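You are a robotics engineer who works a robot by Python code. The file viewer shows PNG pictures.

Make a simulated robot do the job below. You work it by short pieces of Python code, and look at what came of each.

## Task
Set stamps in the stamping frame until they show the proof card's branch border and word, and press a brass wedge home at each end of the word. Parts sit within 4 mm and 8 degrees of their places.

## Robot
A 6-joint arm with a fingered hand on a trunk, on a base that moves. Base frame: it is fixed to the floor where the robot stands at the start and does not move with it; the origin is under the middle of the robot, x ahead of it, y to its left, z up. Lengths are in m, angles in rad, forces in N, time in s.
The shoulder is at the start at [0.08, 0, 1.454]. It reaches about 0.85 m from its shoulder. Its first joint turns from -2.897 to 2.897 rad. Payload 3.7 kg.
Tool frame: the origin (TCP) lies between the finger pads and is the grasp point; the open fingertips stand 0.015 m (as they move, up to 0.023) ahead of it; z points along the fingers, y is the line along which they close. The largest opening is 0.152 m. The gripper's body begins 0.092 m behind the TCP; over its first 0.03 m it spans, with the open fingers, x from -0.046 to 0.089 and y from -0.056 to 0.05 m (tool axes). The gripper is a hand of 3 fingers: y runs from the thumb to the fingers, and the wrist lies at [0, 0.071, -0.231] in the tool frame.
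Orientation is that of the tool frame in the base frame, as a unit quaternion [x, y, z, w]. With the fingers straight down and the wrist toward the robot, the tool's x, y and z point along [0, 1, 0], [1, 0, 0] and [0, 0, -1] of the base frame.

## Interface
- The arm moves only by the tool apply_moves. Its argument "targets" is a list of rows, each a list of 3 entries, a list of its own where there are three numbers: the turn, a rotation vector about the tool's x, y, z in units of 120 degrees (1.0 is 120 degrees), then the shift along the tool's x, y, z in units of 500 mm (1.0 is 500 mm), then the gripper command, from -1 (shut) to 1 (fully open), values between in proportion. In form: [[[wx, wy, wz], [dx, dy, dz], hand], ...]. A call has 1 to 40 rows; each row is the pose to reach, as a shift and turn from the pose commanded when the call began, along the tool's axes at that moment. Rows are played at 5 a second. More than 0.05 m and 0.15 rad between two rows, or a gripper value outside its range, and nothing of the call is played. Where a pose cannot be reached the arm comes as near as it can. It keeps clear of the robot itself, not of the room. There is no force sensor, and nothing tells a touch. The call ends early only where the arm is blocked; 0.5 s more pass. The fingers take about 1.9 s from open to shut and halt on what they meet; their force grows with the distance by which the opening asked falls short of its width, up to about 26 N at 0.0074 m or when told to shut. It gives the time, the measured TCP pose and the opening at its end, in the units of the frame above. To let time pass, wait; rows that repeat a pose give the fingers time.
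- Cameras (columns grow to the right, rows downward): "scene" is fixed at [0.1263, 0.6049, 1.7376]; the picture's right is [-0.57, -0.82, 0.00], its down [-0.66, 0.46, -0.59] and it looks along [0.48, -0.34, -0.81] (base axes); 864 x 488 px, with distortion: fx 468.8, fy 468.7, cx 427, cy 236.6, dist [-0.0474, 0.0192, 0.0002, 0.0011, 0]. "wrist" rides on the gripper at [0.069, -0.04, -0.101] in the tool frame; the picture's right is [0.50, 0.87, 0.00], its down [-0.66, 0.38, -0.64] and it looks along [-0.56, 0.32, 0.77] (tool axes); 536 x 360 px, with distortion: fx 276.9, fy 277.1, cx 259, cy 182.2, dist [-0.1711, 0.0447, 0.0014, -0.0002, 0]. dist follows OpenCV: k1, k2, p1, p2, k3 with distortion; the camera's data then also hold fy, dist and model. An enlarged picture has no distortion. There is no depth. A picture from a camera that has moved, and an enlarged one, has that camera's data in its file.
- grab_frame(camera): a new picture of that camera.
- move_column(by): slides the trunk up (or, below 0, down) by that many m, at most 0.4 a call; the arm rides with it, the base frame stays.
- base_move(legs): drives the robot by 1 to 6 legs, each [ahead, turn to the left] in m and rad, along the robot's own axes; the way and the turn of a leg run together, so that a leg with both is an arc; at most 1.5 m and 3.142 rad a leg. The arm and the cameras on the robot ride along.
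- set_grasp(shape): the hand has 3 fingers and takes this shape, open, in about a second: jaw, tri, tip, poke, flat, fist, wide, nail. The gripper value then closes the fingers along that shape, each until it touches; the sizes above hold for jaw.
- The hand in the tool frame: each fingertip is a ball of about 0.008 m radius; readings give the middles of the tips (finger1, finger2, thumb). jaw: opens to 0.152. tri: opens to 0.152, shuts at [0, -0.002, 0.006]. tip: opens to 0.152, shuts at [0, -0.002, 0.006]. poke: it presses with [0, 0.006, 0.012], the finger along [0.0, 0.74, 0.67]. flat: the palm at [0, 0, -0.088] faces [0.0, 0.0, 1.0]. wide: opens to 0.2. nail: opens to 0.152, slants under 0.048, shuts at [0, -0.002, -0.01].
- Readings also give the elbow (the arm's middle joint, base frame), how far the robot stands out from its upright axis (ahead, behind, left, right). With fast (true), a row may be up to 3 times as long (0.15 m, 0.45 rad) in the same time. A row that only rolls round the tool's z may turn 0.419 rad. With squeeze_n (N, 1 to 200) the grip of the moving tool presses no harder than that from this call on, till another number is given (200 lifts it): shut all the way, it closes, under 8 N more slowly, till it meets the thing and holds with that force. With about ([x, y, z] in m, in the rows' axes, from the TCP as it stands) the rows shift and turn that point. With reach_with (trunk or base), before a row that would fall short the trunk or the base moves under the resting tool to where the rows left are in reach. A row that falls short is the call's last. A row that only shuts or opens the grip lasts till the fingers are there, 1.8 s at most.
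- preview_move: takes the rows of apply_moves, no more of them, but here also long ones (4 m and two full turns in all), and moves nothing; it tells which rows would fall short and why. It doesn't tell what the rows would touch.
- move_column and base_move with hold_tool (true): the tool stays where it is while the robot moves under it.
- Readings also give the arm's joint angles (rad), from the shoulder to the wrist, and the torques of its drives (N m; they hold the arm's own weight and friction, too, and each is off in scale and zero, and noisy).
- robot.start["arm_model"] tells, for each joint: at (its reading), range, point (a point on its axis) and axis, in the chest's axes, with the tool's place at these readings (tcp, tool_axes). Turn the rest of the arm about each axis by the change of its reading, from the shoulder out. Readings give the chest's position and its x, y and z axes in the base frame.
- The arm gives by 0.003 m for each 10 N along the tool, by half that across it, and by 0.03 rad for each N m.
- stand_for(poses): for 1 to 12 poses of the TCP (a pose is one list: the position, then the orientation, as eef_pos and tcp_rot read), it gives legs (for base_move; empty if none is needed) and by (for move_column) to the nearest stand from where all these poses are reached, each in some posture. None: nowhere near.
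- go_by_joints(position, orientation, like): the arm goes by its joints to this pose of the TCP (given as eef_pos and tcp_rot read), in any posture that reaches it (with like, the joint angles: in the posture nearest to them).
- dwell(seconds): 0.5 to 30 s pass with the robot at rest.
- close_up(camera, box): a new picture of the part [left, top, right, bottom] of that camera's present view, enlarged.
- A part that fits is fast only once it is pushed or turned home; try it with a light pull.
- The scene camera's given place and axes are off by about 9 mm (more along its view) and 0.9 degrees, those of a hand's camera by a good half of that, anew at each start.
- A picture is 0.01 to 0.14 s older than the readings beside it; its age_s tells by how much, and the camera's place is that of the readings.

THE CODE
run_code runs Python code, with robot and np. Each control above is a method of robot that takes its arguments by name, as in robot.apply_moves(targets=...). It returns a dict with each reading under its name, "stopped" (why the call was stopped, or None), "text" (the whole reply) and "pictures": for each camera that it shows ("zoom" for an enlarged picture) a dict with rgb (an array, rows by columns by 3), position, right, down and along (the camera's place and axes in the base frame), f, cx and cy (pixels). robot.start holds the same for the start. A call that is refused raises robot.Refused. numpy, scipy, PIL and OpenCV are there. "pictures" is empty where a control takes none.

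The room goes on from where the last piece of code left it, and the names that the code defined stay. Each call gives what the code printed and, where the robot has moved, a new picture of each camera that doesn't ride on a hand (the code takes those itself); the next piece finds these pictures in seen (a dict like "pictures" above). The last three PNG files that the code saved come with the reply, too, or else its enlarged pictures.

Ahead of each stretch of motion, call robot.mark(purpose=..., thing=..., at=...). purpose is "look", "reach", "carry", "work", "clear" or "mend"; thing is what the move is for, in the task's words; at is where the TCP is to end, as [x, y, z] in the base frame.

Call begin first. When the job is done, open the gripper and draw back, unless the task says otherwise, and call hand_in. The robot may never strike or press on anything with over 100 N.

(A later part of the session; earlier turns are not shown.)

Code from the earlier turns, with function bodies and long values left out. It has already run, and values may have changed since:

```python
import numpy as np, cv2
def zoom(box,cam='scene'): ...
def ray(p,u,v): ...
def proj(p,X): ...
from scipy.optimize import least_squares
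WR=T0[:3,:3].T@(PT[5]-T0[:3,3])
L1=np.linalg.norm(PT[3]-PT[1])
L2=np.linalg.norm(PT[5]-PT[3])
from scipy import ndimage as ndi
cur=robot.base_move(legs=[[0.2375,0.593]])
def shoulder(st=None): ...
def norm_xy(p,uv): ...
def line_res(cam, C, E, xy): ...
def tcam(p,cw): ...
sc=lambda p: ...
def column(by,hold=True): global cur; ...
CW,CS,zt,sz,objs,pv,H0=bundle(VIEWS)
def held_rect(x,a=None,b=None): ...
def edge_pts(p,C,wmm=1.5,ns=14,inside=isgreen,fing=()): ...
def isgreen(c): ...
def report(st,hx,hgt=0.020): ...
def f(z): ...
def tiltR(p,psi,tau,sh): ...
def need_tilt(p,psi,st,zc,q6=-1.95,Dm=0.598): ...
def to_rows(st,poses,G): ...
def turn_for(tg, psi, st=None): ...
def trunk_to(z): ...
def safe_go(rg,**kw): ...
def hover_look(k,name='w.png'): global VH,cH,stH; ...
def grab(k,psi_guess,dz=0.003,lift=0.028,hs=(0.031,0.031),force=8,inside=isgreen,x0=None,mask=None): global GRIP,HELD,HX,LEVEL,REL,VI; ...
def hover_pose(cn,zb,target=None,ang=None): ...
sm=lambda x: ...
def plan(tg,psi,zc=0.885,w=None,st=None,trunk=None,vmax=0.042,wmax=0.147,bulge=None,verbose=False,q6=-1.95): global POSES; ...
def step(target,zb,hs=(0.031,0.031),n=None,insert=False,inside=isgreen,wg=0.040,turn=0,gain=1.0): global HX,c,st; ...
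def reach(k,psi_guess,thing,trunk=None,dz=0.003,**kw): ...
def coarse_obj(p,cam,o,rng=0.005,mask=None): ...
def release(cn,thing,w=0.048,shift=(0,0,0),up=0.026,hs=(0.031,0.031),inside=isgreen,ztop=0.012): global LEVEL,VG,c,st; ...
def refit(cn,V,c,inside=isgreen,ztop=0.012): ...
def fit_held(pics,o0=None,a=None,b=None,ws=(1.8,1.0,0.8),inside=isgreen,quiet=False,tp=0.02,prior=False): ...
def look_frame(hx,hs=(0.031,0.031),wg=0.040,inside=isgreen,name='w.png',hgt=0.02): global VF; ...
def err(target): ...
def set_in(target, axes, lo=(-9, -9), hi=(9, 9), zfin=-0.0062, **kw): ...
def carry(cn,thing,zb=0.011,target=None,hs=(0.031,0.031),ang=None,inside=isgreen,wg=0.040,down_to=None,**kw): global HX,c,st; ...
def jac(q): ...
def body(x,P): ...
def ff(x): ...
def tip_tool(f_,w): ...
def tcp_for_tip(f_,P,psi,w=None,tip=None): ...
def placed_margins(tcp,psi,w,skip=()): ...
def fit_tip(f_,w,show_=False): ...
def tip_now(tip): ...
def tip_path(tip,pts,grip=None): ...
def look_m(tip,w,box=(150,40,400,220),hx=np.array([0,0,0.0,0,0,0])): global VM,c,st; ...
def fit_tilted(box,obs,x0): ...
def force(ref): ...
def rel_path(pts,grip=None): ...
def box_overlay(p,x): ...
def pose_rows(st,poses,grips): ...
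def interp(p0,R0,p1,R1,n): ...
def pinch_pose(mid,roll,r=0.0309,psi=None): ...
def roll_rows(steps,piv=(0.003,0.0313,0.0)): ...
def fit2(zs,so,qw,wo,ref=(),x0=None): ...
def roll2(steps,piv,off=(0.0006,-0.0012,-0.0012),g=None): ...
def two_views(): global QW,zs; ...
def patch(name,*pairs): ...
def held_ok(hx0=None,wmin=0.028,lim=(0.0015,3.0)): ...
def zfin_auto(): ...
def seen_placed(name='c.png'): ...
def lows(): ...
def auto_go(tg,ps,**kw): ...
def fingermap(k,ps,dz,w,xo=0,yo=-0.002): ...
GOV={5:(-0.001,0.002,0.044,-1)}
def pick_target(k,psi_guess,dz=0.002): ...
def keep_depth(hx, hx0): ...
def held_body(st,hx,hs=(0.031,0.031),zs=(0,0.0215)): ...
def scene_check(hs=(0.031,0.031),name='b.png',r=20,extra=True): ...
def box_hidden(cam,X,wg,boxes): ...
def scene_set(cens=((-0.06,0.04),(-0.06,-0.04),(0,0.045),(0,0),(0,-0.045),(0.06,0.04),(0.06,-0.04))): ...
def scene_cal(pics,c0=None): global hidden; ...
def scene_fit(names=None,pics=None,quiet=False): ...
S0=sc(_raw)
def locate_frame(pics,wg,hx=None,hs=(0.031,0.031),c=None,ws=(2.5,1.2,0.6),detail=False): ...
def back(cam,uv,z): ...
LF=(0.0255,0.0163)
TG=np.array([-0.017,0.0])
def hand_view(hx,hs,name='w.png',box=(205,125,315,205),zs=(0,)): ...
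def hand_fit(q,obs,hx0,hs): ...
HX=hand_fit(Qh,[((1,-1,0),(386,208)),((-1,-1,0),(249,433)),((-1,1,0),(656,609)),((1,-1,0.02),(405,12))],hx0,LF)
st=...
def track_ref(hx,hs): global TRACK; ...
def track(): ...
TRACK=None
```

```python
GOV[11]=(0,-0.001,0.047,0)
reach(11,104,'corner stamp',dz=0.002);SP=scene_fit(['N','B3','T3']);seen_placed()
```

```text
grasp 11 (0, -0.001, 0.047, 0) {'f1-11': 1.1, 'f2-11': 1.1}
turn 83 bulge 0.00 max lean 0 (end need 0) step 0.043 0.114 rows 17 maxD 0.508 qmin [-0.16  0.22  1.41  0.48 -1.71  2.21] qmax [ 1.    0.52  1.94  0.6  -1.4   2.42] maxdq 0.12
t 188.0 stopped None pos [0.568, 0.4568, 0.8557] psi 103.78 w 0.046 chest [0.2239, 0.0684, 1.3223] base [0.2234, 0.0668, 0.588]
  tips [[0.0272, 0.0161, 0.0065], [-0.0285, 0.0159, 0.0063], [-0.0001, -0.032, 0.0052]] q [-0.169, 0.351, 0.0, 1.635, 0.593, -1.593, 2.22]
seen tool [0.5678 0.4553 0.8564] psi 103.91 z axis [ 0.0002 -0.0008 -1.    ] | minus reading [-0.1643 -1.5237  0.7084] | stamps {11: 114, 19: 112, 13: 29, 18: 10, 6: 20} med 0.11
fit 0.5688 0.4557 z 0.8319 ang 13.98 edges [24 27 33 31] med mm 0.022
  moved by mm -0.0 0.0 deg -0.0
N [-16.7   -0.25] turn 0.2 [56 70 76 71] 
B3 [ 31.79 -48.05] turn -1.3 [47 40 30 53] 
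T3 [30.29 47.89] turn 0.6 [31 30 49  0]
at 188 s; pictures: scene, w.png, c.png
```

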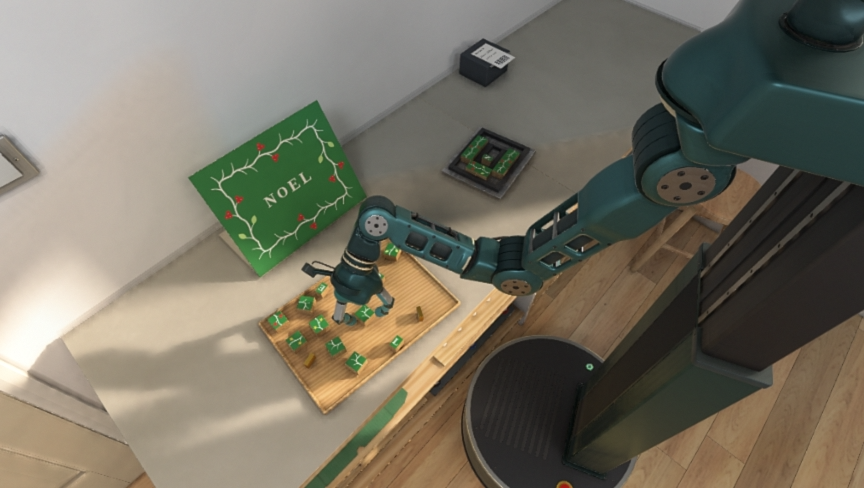

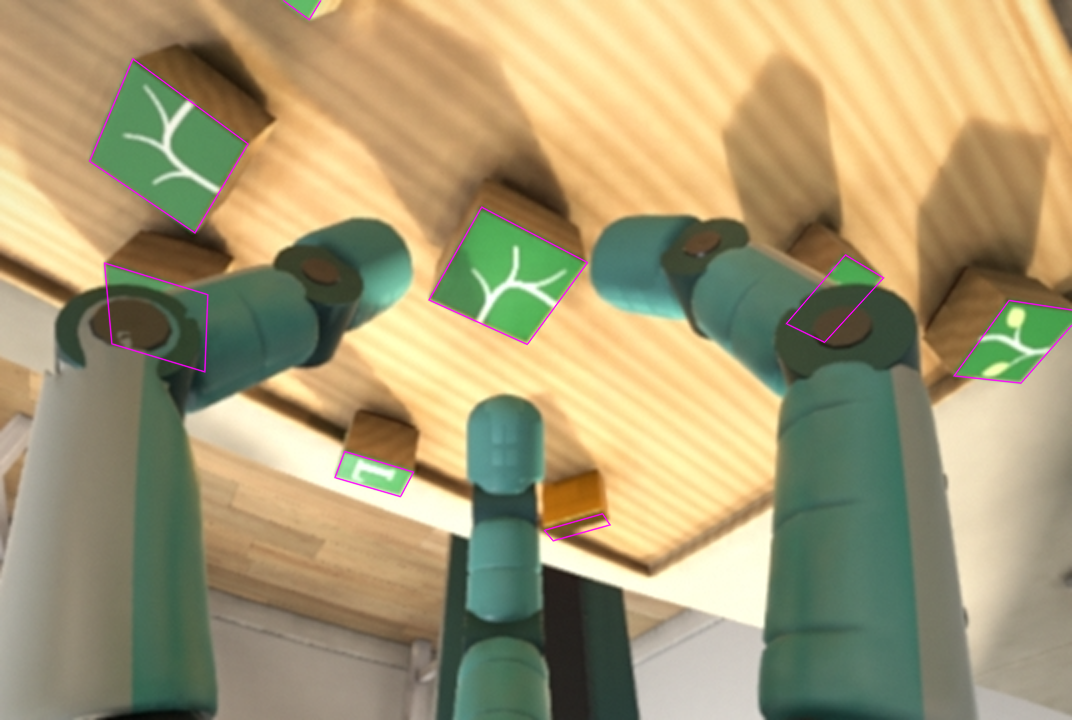

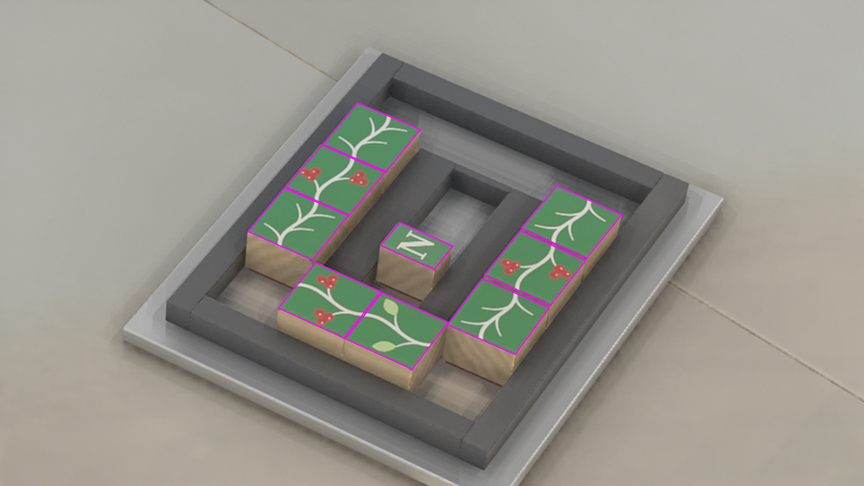

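```python
BIG=(0.031,0.031)
grab(11,104,dz=0.002,force=8,x0=[0.0005,0,0.001,0,0,0]);held_ok();hx0=HX.copy()
TG=np.array([0.0637,-0.0479])
carry('BR','corner stamp',zb=0.018,target=TG);held_ok(hx0);track_ref(HX,BIG);q=scene_check()
```

```text
grasp 11 (0, -0.001, 0.047, 0) {'f1-11': 1.1, 'f2-11': 1.1}
down mm [  1.18  -0.51 -22.49] deg 0.07
t 191.4 stopped None pos [0.5698, 0.4568, 0.8613] psi 103.78 w 0.0311 chest [0.2239, 0.0684, 1.3223] base [0.2234, 0.0668, 0.588]
  tips [[0.0223, 0.0123, 0.0061], [-0.0205, 0.0118, 0.0068], [0.0, -0.0205, 0.005]] q [-0.169, 0.358, 0.0, 1.646, 0.595, -1.607, 2.229]
held mm [0.43 0.1  0.52] tilt/yaw deg [ 1.49 -0.27 -0.58] edges [41 80 38 31] med mm 0.014
design heading minus hand heading -89.4
turn 187 bulge 0.00 max lean 54 (end need 0) step 0.025 0.148 rows 32 maxD 0.529 qmin [-0.17 -0.13  1.27 -0.7  -1.95 -2.36] qmax [ 0.98  0.58  2.32  0.7  -1.35  2.22] maxdq 0.18
turn 187 bulge 0.00 max lean 54 (end need 0) step 0.032 0.192 rows 26 maxD 0.529 qmin [-0.17 -0.13  1.27 -0.7  -1.95 -2.36] qmax [ 0.98  0.58  2.32  0.7  -1.34  2.22] maxdq 0.23
lowest point over tops mm [7, 21, 32, 38, 40, 40, 40, 41, 42, 42, 40, 40, 40, 42, 42, 41, 40, 40, 40, 38, 35, 33, 24, 14, 6, 4]
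left to go mm [623, 619, 604, 579, 549, 520, 490, 460, 429, 398, 366, 333, 301, 269, 237, 206, 175, 145, 115, 84, 53, 23, 3, 0, 0, 0]
t 197.1 stopped None pos [0.757, -0.1399, 0.8637] psi -68.68 w 0.0301 chest [0.224, 0.0682, 1.3223] base [0.2233, 0.0668, 0.588]
  tips [[0.0208, 0.0115, 0.006], [-0.0205, 0.0118, 0.0068], [-0.0004, -0.0214, 0.0056]] q [0.981, 0.585, 0.0, 1.265, -0.494, -1.353, -2.358]
held mm [1.08 0.69 0.16] tilt/yaw deg [ 0.74  0.57 -0.43] edges [48 77 16 30] med mm 0.014
edges oT:23(-0.9) oL:7(0.2) iTf:12(0.2) iR:13(0.0) iB:6(-0.2) iLf:4(-0.8) sTf:8(-0.6) sB:13(-0.4) | T1:29(0.8) B1:2(0.3) B2:20(0.5) T2:8(0.1) T3:12(0.5) L2:16(0.2) B3:6(0.5) N:31(0.6)
seen tool [ 0.7588 -0.1388  0.8619] psi -68.50 z axis [-0.0056  0.0025 -1.    ] | minus reading [ 1.8   1.07 -1.79] sd [1.02 1.05 0.65 0.23 0.2  0.17]
held top in frame mm [ 64.21 -46.86  38.5 ] bottom [ 64.38 -47.14  18.51] turn -89.68
at 197 s; pictures: scene, w.png, b.png
```

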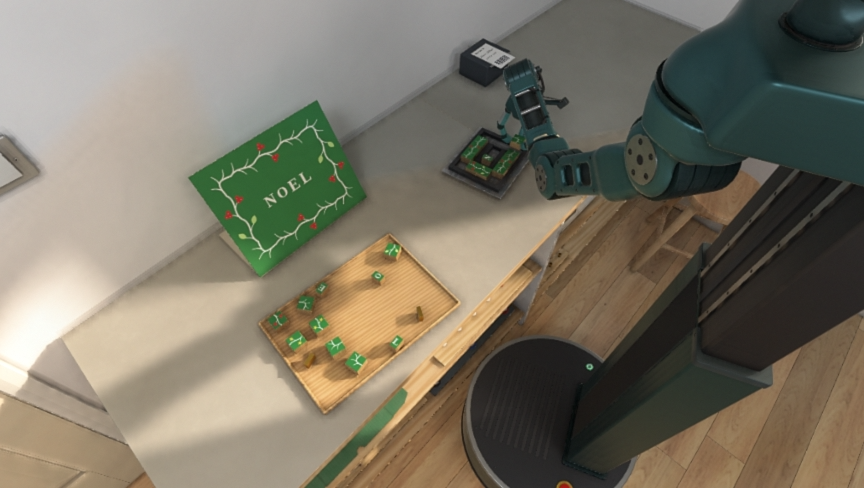

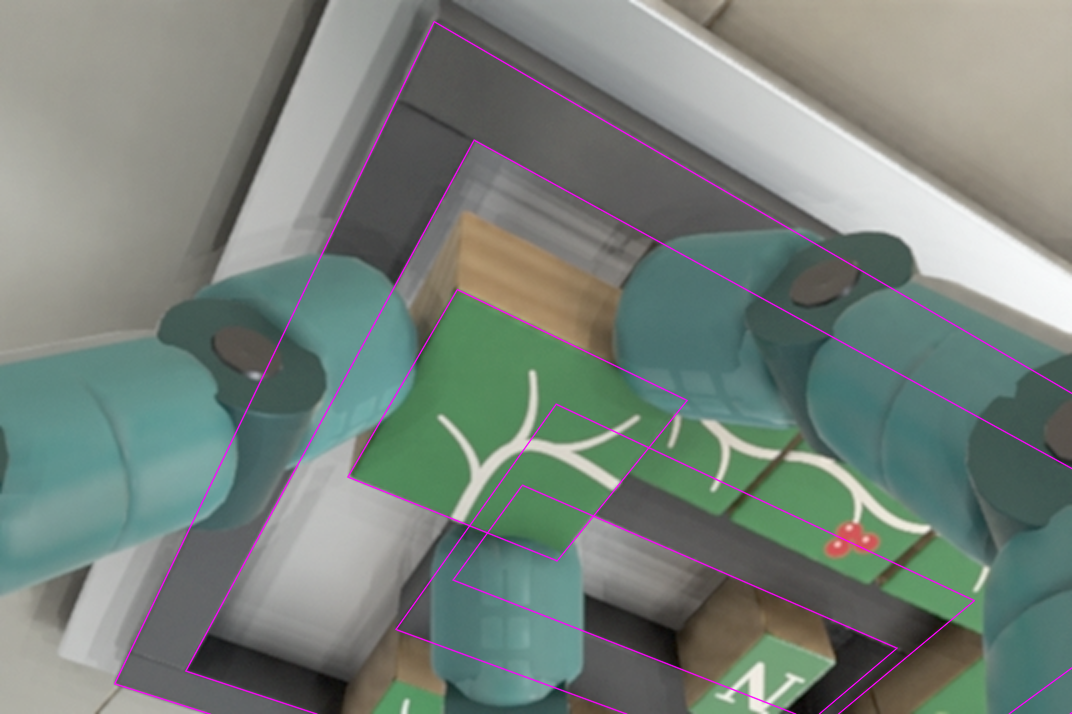

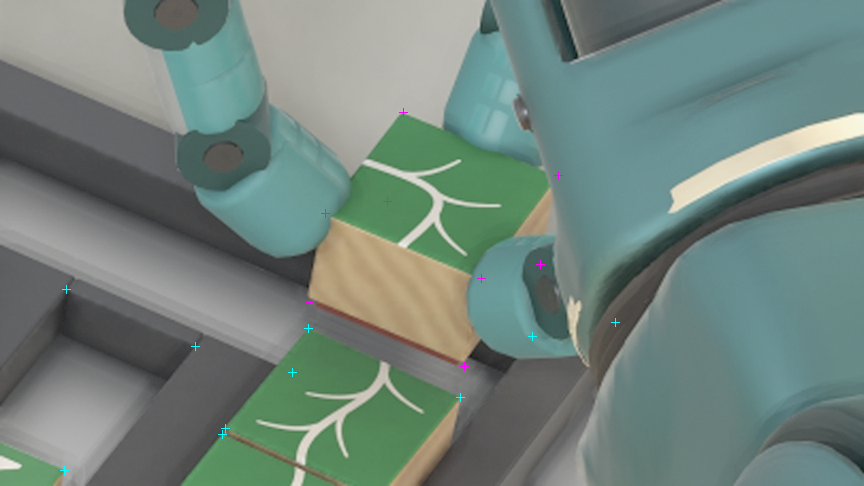

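```python
def set_in(target,lo,hi,zfin,first=False,z1=0.0032,**kw):
    step(target,z1,insert=first,**kw)
    for i in range(3):
        e,zb,a=err(target);print('>> error',np.round(e,2),'z %.1f turn %.1f'%(zb,a))
        if abs(a)<1.3 and all(lo[x]<e[x]<hi[x] for x in (0,1)):
            step(target,zfin,n=2,gain=0.6,insert=max(abs(e))>0.6,**kw);e,zb,a=err(target);print('>> in',np.round(e,2),'z %.1f turn %.1f'%(zb,a));return zb<zfin*1e3+2.2
        step(target,min(zb*1e-3,z1)-0.0004,n=1,gain=0.7,**kw)
    return False
MOVING={'B3'}
print(set_in(TG,(-0.9,-0.75),(0.8,0.75),zfin_auto(),first=True));q=scene_check()
```

```text
held top in frame mm [ 64.21 -46.86  38.5 ] bottom [ 64.38 -47.14  18.51] turn -89.68
insert mm [ -1.     0.29 -15.31] deg -0.32
t 198.4 stopped None pos [0.7571, -0.1399, 0.8482] psi -69.02 w 0.0306 chest [0.2241, 0.0682, 1.3223] base [0.2234, 0.0668, 0.588]
  tips [[0.0208, 0.0115, 0.006], [-0.0205, 0.0118, 0.0068], [-0.0004, -0.0214, 0.0056]] q [0.979, 0.579, 0.0, 1.211, -0.504, -1.306, -2.32]
glyph moved: along thumb 0.00, down -0.00 mm, turn 0.0, match 1.00
edges oT:23(-0.9) oL:6(0.3) iTf:12(0.3) iR:16(0.1) iLf:3(-0.8) sTf:9(-0.5) sB:18(-0.3) | T1:27(0.9) B2:12(0.5) T2:9(0.1) T3:11(0.4) L2:13(0.1) N:31(0.5)
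seen tool [ 0.7596 -0.1384  0.8458] psi -69.01 z axis [-0.0044  0.001  -1.    ] | minus reading [ 2.53  1.52 -2.4 ] sd [1.06 1.21 0.76 0.26 0.2  0.19]
held top in frame mm [ 64.1  -45.91  22.39] bottom [ 64.3  -46.19   2.39] turn -90.19
force about [-1. -1.  0.]
>> error [0.6  1.71] z 2.4 turn -0.2
held top in frame mm [ 64.1  -45.91  22.39] bottom [ 64.3  -46.19   2.39] turn -90.19
fine move mm [-1.29 -0.09 -0.4 ] deg 0.19
t 199.1 stopped None pos [0.7566, -0.1384, 0.849] psi -69.02 w 0.0301 chest [0.2239, 0.0682, 1.3223] base [0.2234, 0.0668, 0.588]
  tips [[0.0208, 0.0115, 0.006], [-0.0205, 0.0118, 0.0068], [-0.0004, -0.0214, 0.0056]] q [0.979, 0.576, 0.0, 1.218, -0.504, -1.307, -2.321]
glyph moved: along thumb 0.00, down -0.00 mm, turn 0.0, match 1.00
edges oT:23(-0.9) oL:6(0.2) iTf:12(0.3) iR:16(0.1) iLf:3(-1.0) sTf:8(-0.7) sB:15(-0.3) | T1:27(0.8) B2:13(0.3) T2:7(0.1) T3:12(0.6) L2:13(0.1) N:31(0.6)
seen tool [ 0.7583 -0.1382  0.8457] psi -69.01 z axis [-0.0038  0.0014 -1.    ] | minus reading [ 1.69  0.22 -3.34] sd [1.04 1.2  0.76 0.25 0.2  0.19]
held top in frame mm [ 63.42 -47.09  22.25] bottom [ 63.62 -47.35   2.25] turn -90.18
force about [ 0. -1. -0.]
>> error [-0.08  0.55] z 2.3 turn -0.2
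held top in frame mm [ 63.42 -47.09  22.25] bottom [ 63.62 -47.35   2.25] turn -90.18
fine move mm [-0.31 -0.2  -7.56] deg 0.18
t 200.0 stopped None pos [0.7568, -0.1396, 0.8415] psi -68.55 w 0.03 chest [0.2241, 0.0682, 1.3223] base [0.2234, 0.0668, 0.588]
  tips [[0.0208, 0.0115, 0.006], [-0.0205, 0.0118, 0.0068], [-0.0004, -0.0214, 0.0056]] q [0.981, 0.572, 0.0, 1.199, -0.503, -1.283, -2.32]
glyph moved: along thumb 0.00, down -0.00 mm, turn 0.0, match 0.99
edges oT:24(-0.9) oL:6(0.0) iTf:13(0.5) iR:19(0.1) iLf:3(-0.9) sTf:8(-0.5) sB:8(-0.3) | T1:26(0.9) B2:10(0.4) T2:7(0.3) T3:12(0.8) L2:12(0.2) N:31(0.5)
seen tool [ 0.7578 -0.139   0.8389] psi -68.48 z axis [-0.0051  0.001  -1.    ] | minus reading [ 1.    0.59 -2.55] sd [1.06 1.21 0.78 0.26 0.19 0.2 ]
held top in frame mm [ 64.01 -47.86  15.54] bottom [ 64.21 -48.14  -4.46] turn -89.66
force about [ 1.  2. -1.]
>> in [ 0.51 -0.24] z -4.5 turn 0.3
True
at 200 s; pictures: scene, w.png, b.png
```

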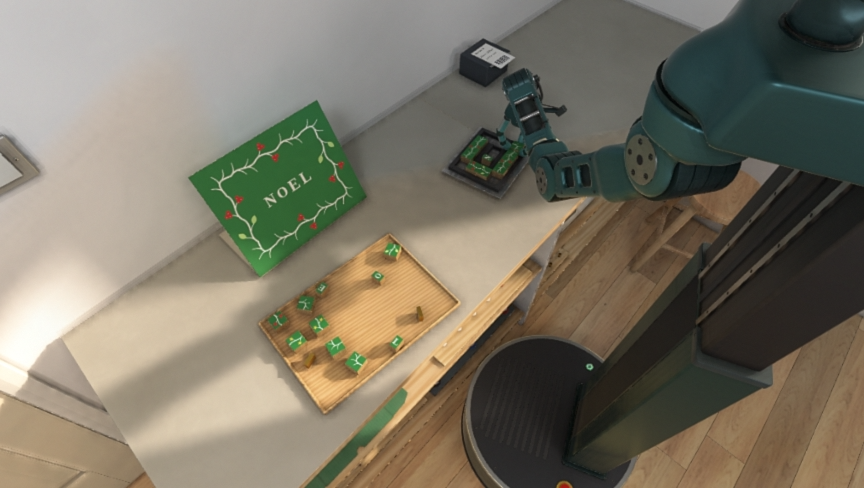

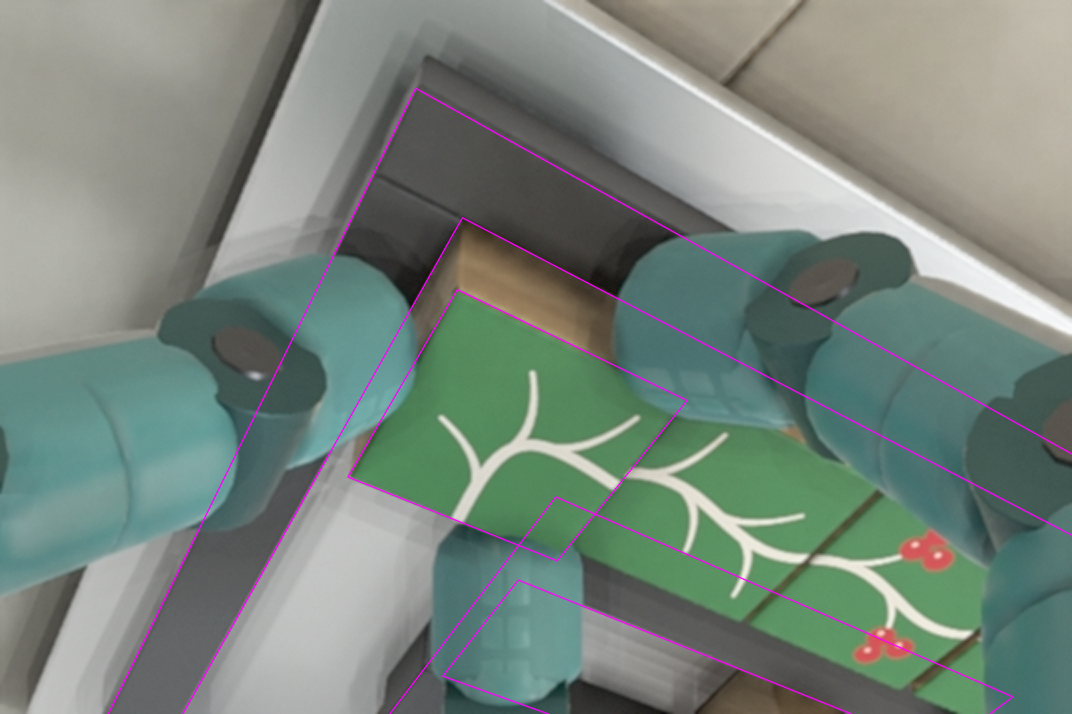

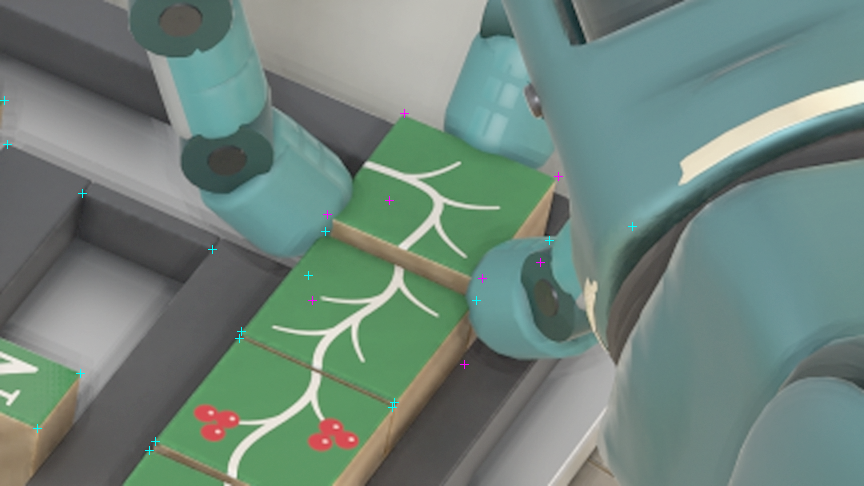

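```python
release('BR','corner stamp',w=0.046);TRACK=None
def reach(k,psi_guess,thing,trunk=None,dz=0.002,**kw):
    g,ps,wo=pick_target(k,psi_guess,dz);robot.mark(purpose='reach',thing=thing,at=list(map(float,g)));d=0 if trunk is None else trunk-cur['chest position'][2]
    if d>0.006: column(d,hold=False)
    auto_go(g+[0,0,0.022+max(0,-d)],ps,zc=max(0.882,0.856-d),w=wo,**kw)
    if d<-0.006: column(g[2]+0.023-cur['eef_pos'][2],hold=False)
    hover_look(k)
GOV[4]=(0,-0.001,0.047,0)
reach(4,8,'berry stamp',trunk=1.212);SP=scene_fit(['BR','B3','B2','B1'])
```

```text
held top in frame mm [ 64.01 -47.86  15.54] bottom [ 64.21 -48.14  -4.46] turn -89.66
t 202.0 stopped None pos [0.757, -0.1396, 0.8673] psi -68.55 w 0.0475 chest [0.2239, 0.0682, 1.3223] base [0.2234, 0.0668, 0.588]
  tips [[0.0266, 0.0156, 0.0057], [-0.0274, 0.0165, 0.0053], [-0.0002, -0.031, 0.0066]] q [0.981, 0.581, 0.0, 1.283, -0.49, -1.363, -2.365]
edges oT:23(-0.9) oL:7(0.1) iTf:12(0.2) iR:17(-0.2) iLf:4(-1.0) jRf:12(1.7) sTf:8(-0.6) sR:4(-0.9) sB:21(-0.4) | T1:27(0.9) B1:12(0.4) B2:19(0.5) L1:2(0.1) T2:7(0.2) T3:12(0.5) L2:18(0.2) N:31(0.5)
seen tool [ 0.7575 -0.1388  0.865 ] psi -68.43 z axis [-0.0039  0.0011 -1.    ] | minus reading [ 0.55  0.76 -2.33] sd [0.99 1.17 0.67 0.26 0.21 0.17]
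fit 0.7563 -0.1375 z 0.8348 ang -69.09 edges [68 77 22 70] med mm 0.021
BR placed at mm [ 62.89 -47.82] turn -0.7 free fit [ 62.9  -47.84  11.85]
grasp 4 (0, -0.001, 0.047, 0) {'f1-4': 1.1, 'f2-4': 1.1}
turn 77 bulge 0.00 max lean 0 (end need 0) step 0.042 0.075 rows 26 maxD 0.588 qmin [-0.44  0.45  0.74 -0.58 -1.87 -2.58] qmax [ 0.98  1.03  1.95 -0.48 -1.32 -2.26] maxdq 0.22
t 207.5 stopped None pos [0.6598, 0.6146, 0.9621] psi 8.60 w 0.048 chest [0.2239, 0.0683, 1.3223] base [0.2233, 0.0668, 0.588]
  tips [[0.0266, 0.0156, 0.0057], [-0.0274, 0.0165, 0.0053], [-0.0002, -0.0317, 0.006]] q [-0.442, 1.054, 0.0, 0.689, -0.534, -1.299, -2.239]
t 209.3 stopped None pos [0.6597, 0.6166, 0.858] psi 8.60 w 0.048 chest [0.2241, 0.0679, 1.2171] base [0.2234, 0.0668, 0.588]
  tips [[0.0266, 0.0156, 0.0057], [-0.0274, 0.0165, 0.0053], [-0.0002, -0.0317, 0.006]] q [-0.442, 1.056, 0.0, 0.688, -0.534, -1.297, -2.238]
seen tool [0.6599 0.6174 0.8589] psi 8.62 z axis [-0.0007 -0.0048 -1.    ] | minus reading [0.1636 0.7644 0.8558] | stamps {4: 110, 9: 74, 3: 40, 8: 48, 13: 1} med 0.20
fit 0.6605 0.6137 z 0.8319 ang 8.50 edges [30 26 24 30] med mm 0.026
  moved by mm 0.06 -0.04 deg -0.2
BR [ 62.8  -47.95] turn -0.7 [22 27  0 42] 
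B3 [ 30.26 -47.92] turn 0.3 [36 41  3 52] 
B2 [ -0.96 -47.8 ] turn -0.7 [ 3 47 52 61] 
B1 [-33.76 -48.04] turn 0.9 [51 37 34 56]
at 209 s; pictures: scene, rel.png, w.png
```

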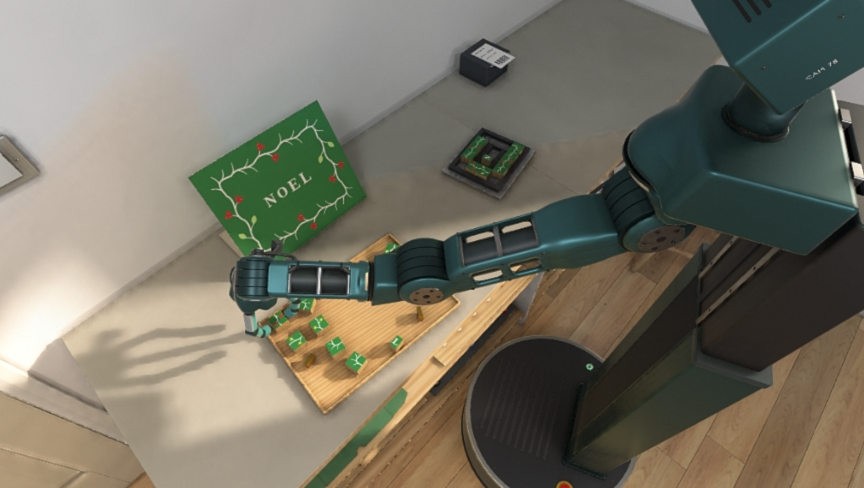

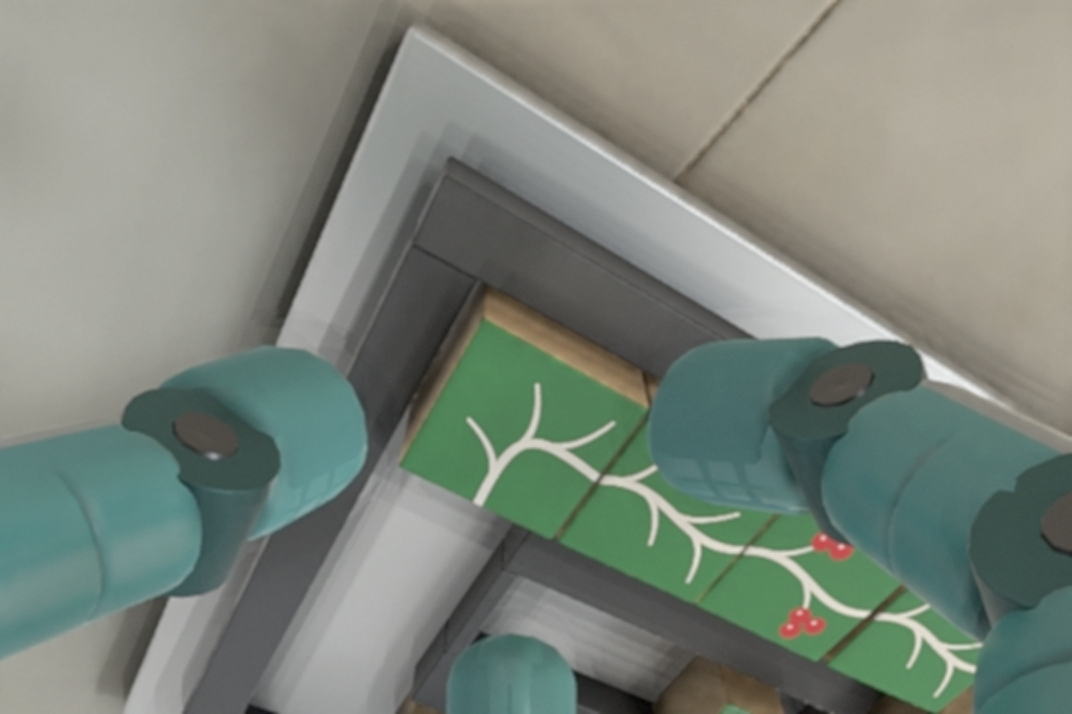

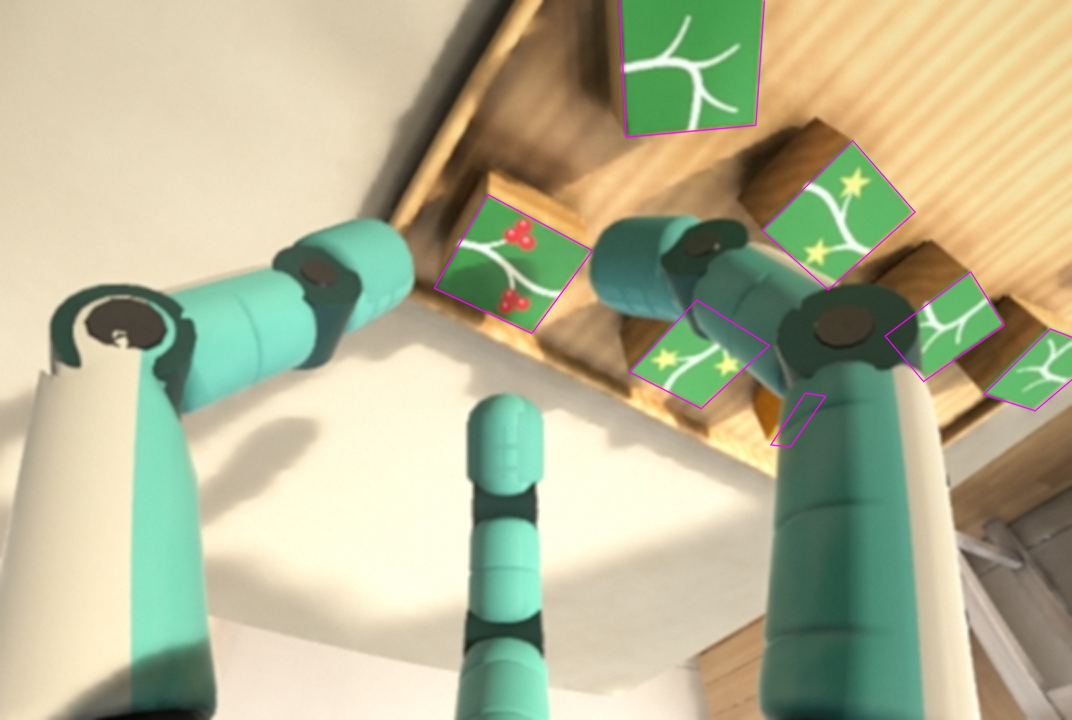

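```python
grab(4,8,dz=0.002,force=8,x0=[0.0005,0,0.001,0,0,0]);held_ok();hx0=HX.copy()
TG=np.array([0.0640,-0.0150])
def elbows():
    sh=shoulder(cur);out=[]
    for p,a,R in POSES:
        W=p+R@WR;d=W-sh;D=np.linalg.norm(d);a_=np.arccos((L1**2+D**2-L2**2)/(2*L1*D));el=np.arcsin(d[2]/D)-a_;e=d[:2]/np.linalg.norm(d[:2]);out.append(np.r_[sh[:2]+e*L1*np.cos(el),sh[2]+L1*np.sin(el),W[2]])
    out=np.array(out);i=out[:,2].argmin();print('lowest elbow',np.round(out[i,:3],3),'first',np.round(out[0,:3],3),'lowest wrist %.3f'%out[:,3].min());return out
tg,ps=hover_pose('R1',0.018,TG);rg=plan(tg,ps,zc=0.89,wmax=0.19);lows();elbows();print(cur['elbow'],robot.preview_move(targets=rg[0])['text'][:200])
```

```text
grasp 4 (0, -0.001, 0.047, 0) {'f1-4': 1.1, 'f2-4': 1.1}
down mm [ -0.34  -3.84 -24.94] deg -0.12
t 212.4 stopped None pos [0.6588, 0.611, 0.8608] psi 8.44 w 0.0339 chest [0.2243, 0.0679, 1.2171] base [0.2234, 0.0668, 0.588]
  tips [[0.0223, 0.0131, 0.0054], [-0.0213, 0.0111, 0.006], [0.0006, -0.021, 0.0051]] q [-0.436, 1.037, 0.0, 0.738, -0.529, -1.323, -2.257]
held mm [ 1.01  0.18 -1.02] tilt/yaw deg [ 2.54  0.42 -0.62] edges [49 81 38 30] med mm 0.016
design heading minus hand heading -179.4
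turn -347 bulge 0.00 max lean 70 (end need 0) step 0.028 0.190 rows 37 maxD 0.581 qmin [-0.44  0.08  0.83 -0.71 -1.93 -2.28] qmax [ 1.13  1.    2.37  0.72 -1.35  2.39] maxdq 0.22
lowest point over tops mm [7, 22, 32, 33, 35, 37, 39, 40, 41, 42, 43, 39, 34, 33, 35, 34, 31, 31, 32, 35, 40, 46, 46, 45, 44, 43, 42, 41, 40, 38, 36, 34, 32, 23, 13, 5, 3]
left to go mm [747, 743, 726, 705, 684, 664, 643, 623, 602, 580, 557, 533, 509, 483, 457, 430, 402, 374, 345, 317, 290, 263, 237, 212, 188, 165, 142, 121, 99, 78, 57, 36, 15, 1, 0, 0, 0]
lowest elbow [0.351 0.125 0.88 ] first [0.451 0.373 1.062] lowest wrist 1.058
[0.4539, 0.3768, 1.0739] every row is in reach
fingertips at the last pose, as now bent (base frame): [[0.783, -0.149, 0.857], [0.769, -0.109, 0.857], [0.807, -0.117, 0.858]]
at 212 s; pictures: scene, w.png
```

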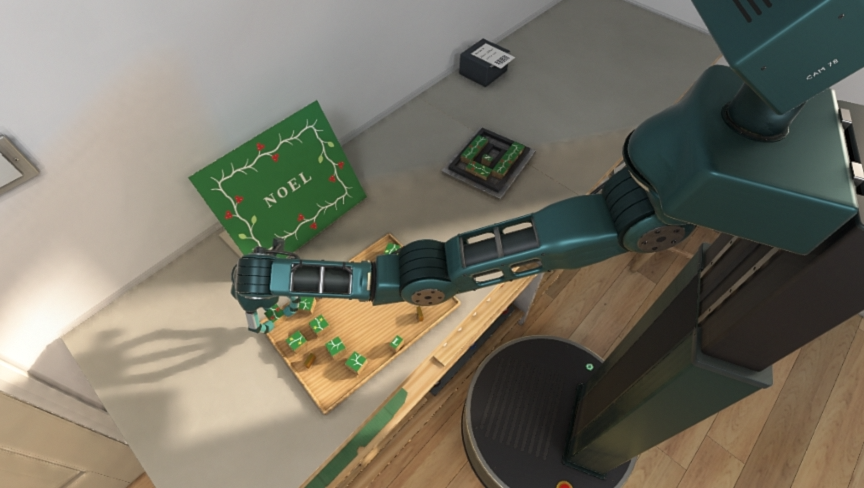

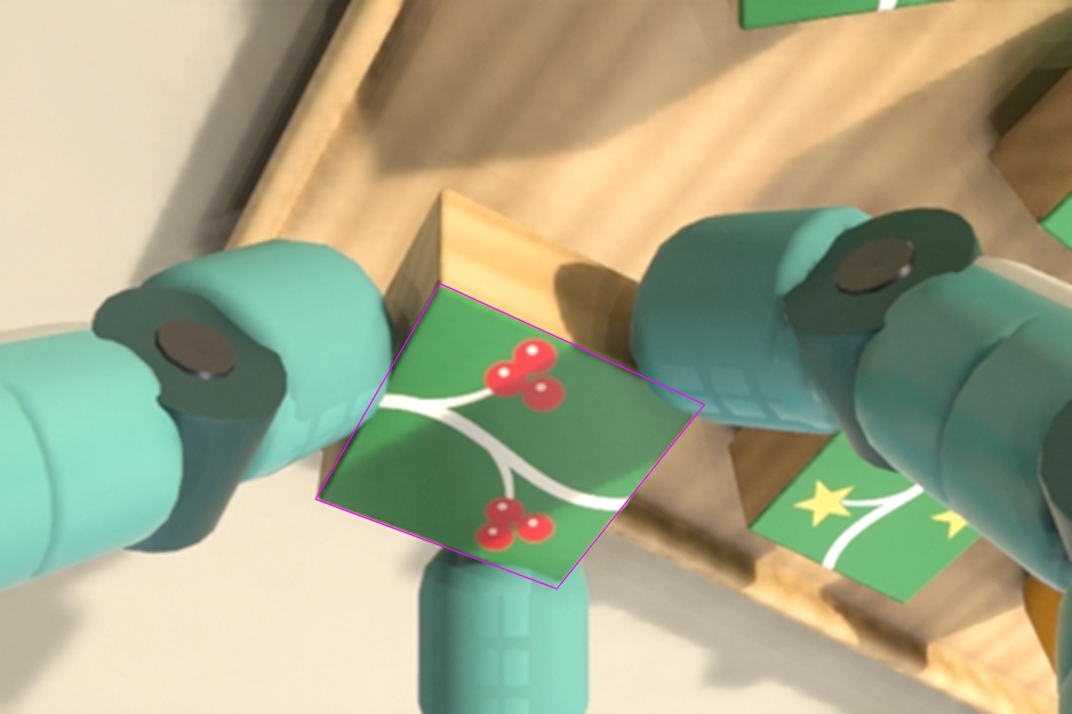

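```python
MOVING={'BR'}
carry('R1','berry stamp',zb=0.018,target=TG);held_ok(hx0);track_ref(HX,BIG);q=scene_check()
```

```text
turn -347 bulge 0.00 max lean 70 (end need 0) step 0.022 0.146 rows 47 maxD 0.583 qmin [-0.44  0.08  0.81 -0.72 -1.93 -2.28] qmax [ 1.13  1.01  2.37  0.73 -1.35  2.39] maxdq 0.16
turn -347 bulge 0.00 max lean 70 (end need 0) step 0.028 0.190 rows 37 maxD 0.581 qmin [-0.44  0.08  0.83 -0.71 -1.93 -2.28] qmax [ 1.13  1.    2.37  0.72 -1.35  2.39] maxdq 0.22
lowest point over tops mm [7, 22, 32, 33, 35, 37, 39, 40, 41, 42, 43, 39, 34, 33, 35, 34, 31, 31, 32, 35, 40, 46, 46, 45, 44, 43, 42, 41, 40, 38, 36, 34, 32, 23, 13, 5, 3]
left to go mm [747, 743, 726, 705, 684, 664, 643, 623, 602, 580, 557, 533, 509, 483, 457, 430, 402, 374, 345, 317, 290, 263, 237, 212, 188, 165, 142, 121, 99, 78, 57, 36, 15, 1, 0, 0, 0]
t 220.3 stopped None pos [0.7884, -0.1245, 0.862] psi 21.10 w 0.0329 chest [0.2243, 0.0677, 1.2171] base [0.2234, 0.0668, 0.588]
  tips [[0.0219, 0.0135, 0.0055], [-0.0213, 0.0111, 0.006], [0.0006, -0.021, 0.0051]] q [1.131, 0.756, 0.0, 1.337, 0.536, -1.609, 2.382]
held mm [ 1.15  0.51 -0.81] tilt/yaw deg [ 2.19  0.81 -0.39] edges [53 78  0 31] med mm 0.014
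edges oT:26(-1.2) oRf:30(3.3) oB:27(-0.6) oL:1(-0.2) iTf:15(0.5) iR:47(-0.5) iLf:5(-0.9) sBf:7(-1.9) | B1:12(0.2) B2:4(1.2) L1:27(0.4) T3:21(1.3) L2:18(0.3) B3:19(1.8)
seen tool [ 0.7888 -0.1251  0.8599] psi 21.15 z axis [ 0.0048  0.0014 -1.    ] | minus reading [ 0.35 -0.62 -2.11] sd [1.05 1.29 0.83 0.26 0.22 0.09]
held top in frame mm [ 64.58 -13.58  37.94] bottom [ 64.88 -12.72  17.96] turn -0.05
at 220 s; pictures: scene, w.png, b.png
```

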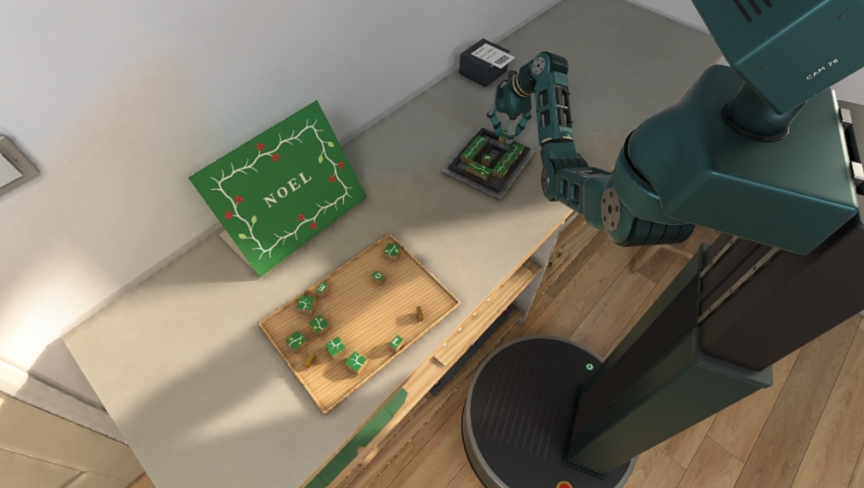

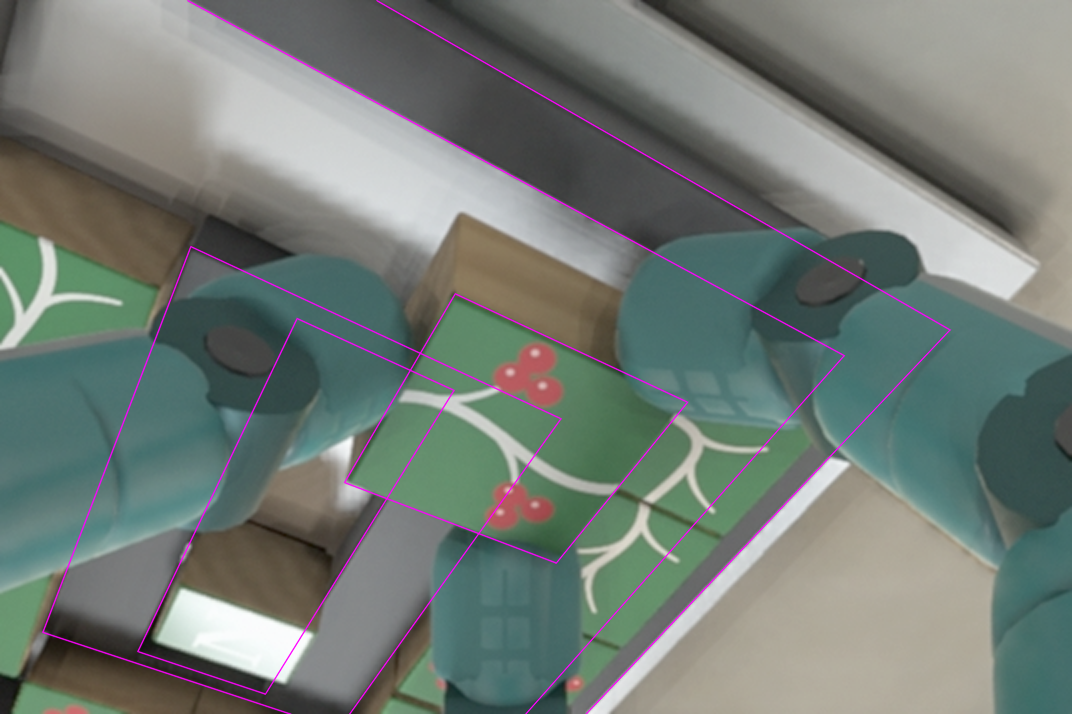

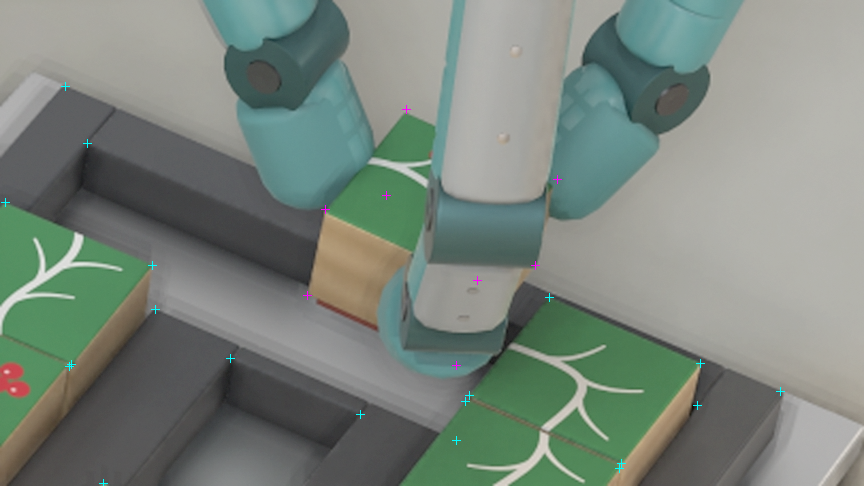

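```python
def stereo_held(st,hx,hs,inside=isgreen):
    r=hx[:3]-np.array([0.069,-0.04,-0.101]);r/=np.linalg.norm(r);mk=lambda l:held_body(st,hx+np.r_[r*l,0,0,0],hs,zs=(0,))[0]
    uu,vv=proj(S0,mk(0).mean(0)[None])[0];p=zoom([uu-22,vv-13,uu+22,vv+13]);cam=sc(p);l=0
    for w in (1.8,1.0):
        E=edge_pts(cam,mk(l),w,ns=20,inside=inside)
        if len(E)<5: print('scene sees too little of the held part');return hx
        ee=E[:,0].astype(int);xy=norm_xy(p,E[:,1:]);wt=np.sqrt(np.minimum(1,5/np.bincount(ee,minlength=4).clip(1)))[ee]
        s=least_squares(lambda x:np.r_[wt*line_res(cam,mk(x[0]),ee,xy)*1.3/0.0005,x[0]/0.0012],[l],x_scale=1e-3,loss='soft_l1');l=s.x[0]
    res=line_res(cam,mk(l),ee,xy)*1.3e3;print('scene: held part %.2f mm farther along the ray;'%(l*1e3),{int(e):(int((ee==e).sum()),round(float(np.median(res[ee==e])),2)) for e in np.unique(ee)})
    return hx+np.r_[r*l,0,0,0]
patch('look_frame',(";top,bot,ang=report(st,hx,hgt)",";hx=stereo_held(st,hx,hs,inside);top,bot,ang=report(st,hx,hgt)"))
HX=stereo_held(st,HX,BIG);report(st,HX);track_ref(HX,BIG)
TG=np.array([0.0640,-0.0146])
print(set_in(TG,(-0.75,-1.2),(0.75,3),zfin_auto(),first=False));q=scene_check()
```

```text
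scene: held part 0.40 mm farther along the ray; {0: (7, -0.16), 1: (3, 0.11), 3: (12, -0.04)}
held top in frame mm [ 64.37 -13.71  37.63] bottom [ 64.66 -12.84  17.65] turn -0.05
held top in frame mm [ 64.37 -13.71  37.63] bottom [ 64.66 -12.84  17.65] turn -0.05
fine move mm [ -1.7   -0.02 -14.45] deg 0.05
t 221.4 stopped None pos [0.787, -0.1242, 0.8479] psi 21.10 w 0.0329 chest [0.2244, 0.0678, 1.2171] base [0.2234, 0.0668, 0.588]
  tips [[0.0219, 0.0135, 0.0055], [-0.0213, 0.0111, 0.006], [0.0006, -0.021, 0.0051]] q [1.131, 0.731, 0.0, 1.33, 0.536, -1.581, 2.365]
glyph moved: along thumb 0.00, down -0.00 mm, turn 0.0, match 1.00
edges oT:23(-1.1) oRf:20(4.1) oB:26(-0.7) oL:1(-0.5) iTf:10(0.8) iR:23(-0.1) iLf:6(-1.1) sBf:11(-1.6) | B1:12(0.6) B2:4(1.2) L1:29(0.7) T3:11(1.4) L2:16(0.2) B3:28(1.5)
seen tool [ 0.7866 -0.1241  0.846 ] psi 21.07 z axis [ 0.0041  0.     -1.    ] | minus reading [-0.45  0.14 -1.92] sd [1.01 1.32 0.78 0.25 0.2  0.08]
scene: held part 0.01 mm farther along the ray; {0: (6, -0.05), 1: (3, 0.09), 3: (12, 0.02)}
held top in frame mm [ 62.57 -15.37  23.7 ] bottom [ 62.88 -14.53   3.72] turn -0.14
force about [0. 0. 0.]
>> error [-1.12  0.07] z 3.7 turn -0.1
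held top in frame mm [ 62.57 -15.37  23.7 ] bottom [ 62.88 -14.53   3.72] turn -0.14
fine move mm [ 0.37 -0.74 -0.92] deg 0.14
t 222.1 stopped None pos [0.7862, -0.1248, 0.8473] psi 21.10 w 0.0329 chest [0.2244, 0.0677, 1.2171] base [0.2234, 0.0668, 0.588]
  tips [[0.0219, 0.0135, 0.0055], [-0.0213, 0.0111, 0.006], [0.0006, -0.021, 0.0051]] q [1.133, 0.731, 0.0, 1.326, 0.536, -1.578, 2.361]
glyph moved: along thumb 0.00, down -0.00 mm, turn 0.0, match 1.00
edges oT:23(-1.0) oRf:22(4.1) oB:26(-0.7) oL:1(-0.3) iTf:9(0.8) iR:23(-0.2) iLf:6(-1.1) sBf:12(-1.8) | B1:12(0.4) B2:4(1.0) L1:29(0.7) T3:9(1.4) L2:16(0.2) B3:27(1.7)
seen tool [ 0.7865 -0.1247  0.845 ] psi 21.09 z axis [ 0.0045 -0.0002 -1.    ] | minus reading [ 0.26  0.15 -2.3 ] sd [1.   1.33 0.78 0.25 0.19 0.08]
scene: held part -0.01 mm farther along the ray; {0: (6, -0.04), 1: (3, 0.09), 3: (12, 0.03)}
held top in frame mm [ 63.1  -15.66  22.74] bottom [ 63.42 -14.81   2.76] turn -0.12
force about [ 1. -1. -0.]
>> error [-0.58 -0.21] z 2.8 turn -0.1
held top in frame mm [ 63.1  -15.66  22.74] bottom [ 63.42 -14.81   2.76] turn -0.12
fine move mm [ 0.35 -0.28 -6.91] deg 0.12
t 223.0 stopped None pos [0.7875, -0.125, 0.8412] psi 21.10 w 0.0336 chest [0.2246, 0.068, 1.2172] base [0.2234, 0.0668, 0.588]
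  tips [[0.0219, 0.0135, 0.0055], [-0.0213, 0.0111, 0.006], [-0.0004, -0.0223, 0.0052]] q [1.133, 0.728, 0.0, 1.309, 0.536, -1.559, 2.353]
glyph moved: along thumb 0.00, down -0.00 mm, turn 0.0, match 0.87
edges oT:21(-0.7) oRf:22(4.4) oB:12(-0.2) oL:1(-0.6) iTf:10(0.6) iR:22(-0.2) iLf:6(-1.2) sBf:12(-1.3) | B1:12(0.5) B2:4(1.4) L1:28(0.5) T3:4(1.4) L2:14(0.2) B3:22(0.5)
seen tool [ 0.7882 -0.1248  0.8393] psi 21.13 z axis [ 0.0046  0.0004 -1.    ] | minus reading [ 0.73  0.19 -1.88] sd [0.98 1.35 0.77 0.24 0.18 0.07]
scene: held part -0.36 mm farther along the ray; {0: (6, 0.21), 1: (3, 0.1), 3: (12, 0.19)}
held top in frame mm [ 64.07 -13.97  17.34] bottom [ 64.39 -13.12  -2.64] turn -0.08
force about [-3. -0. -2.]
>> in [0.39 1.48] z -2.6 turn -0.1
True
at 223 s; pictures: scene, w.png, b.png
```

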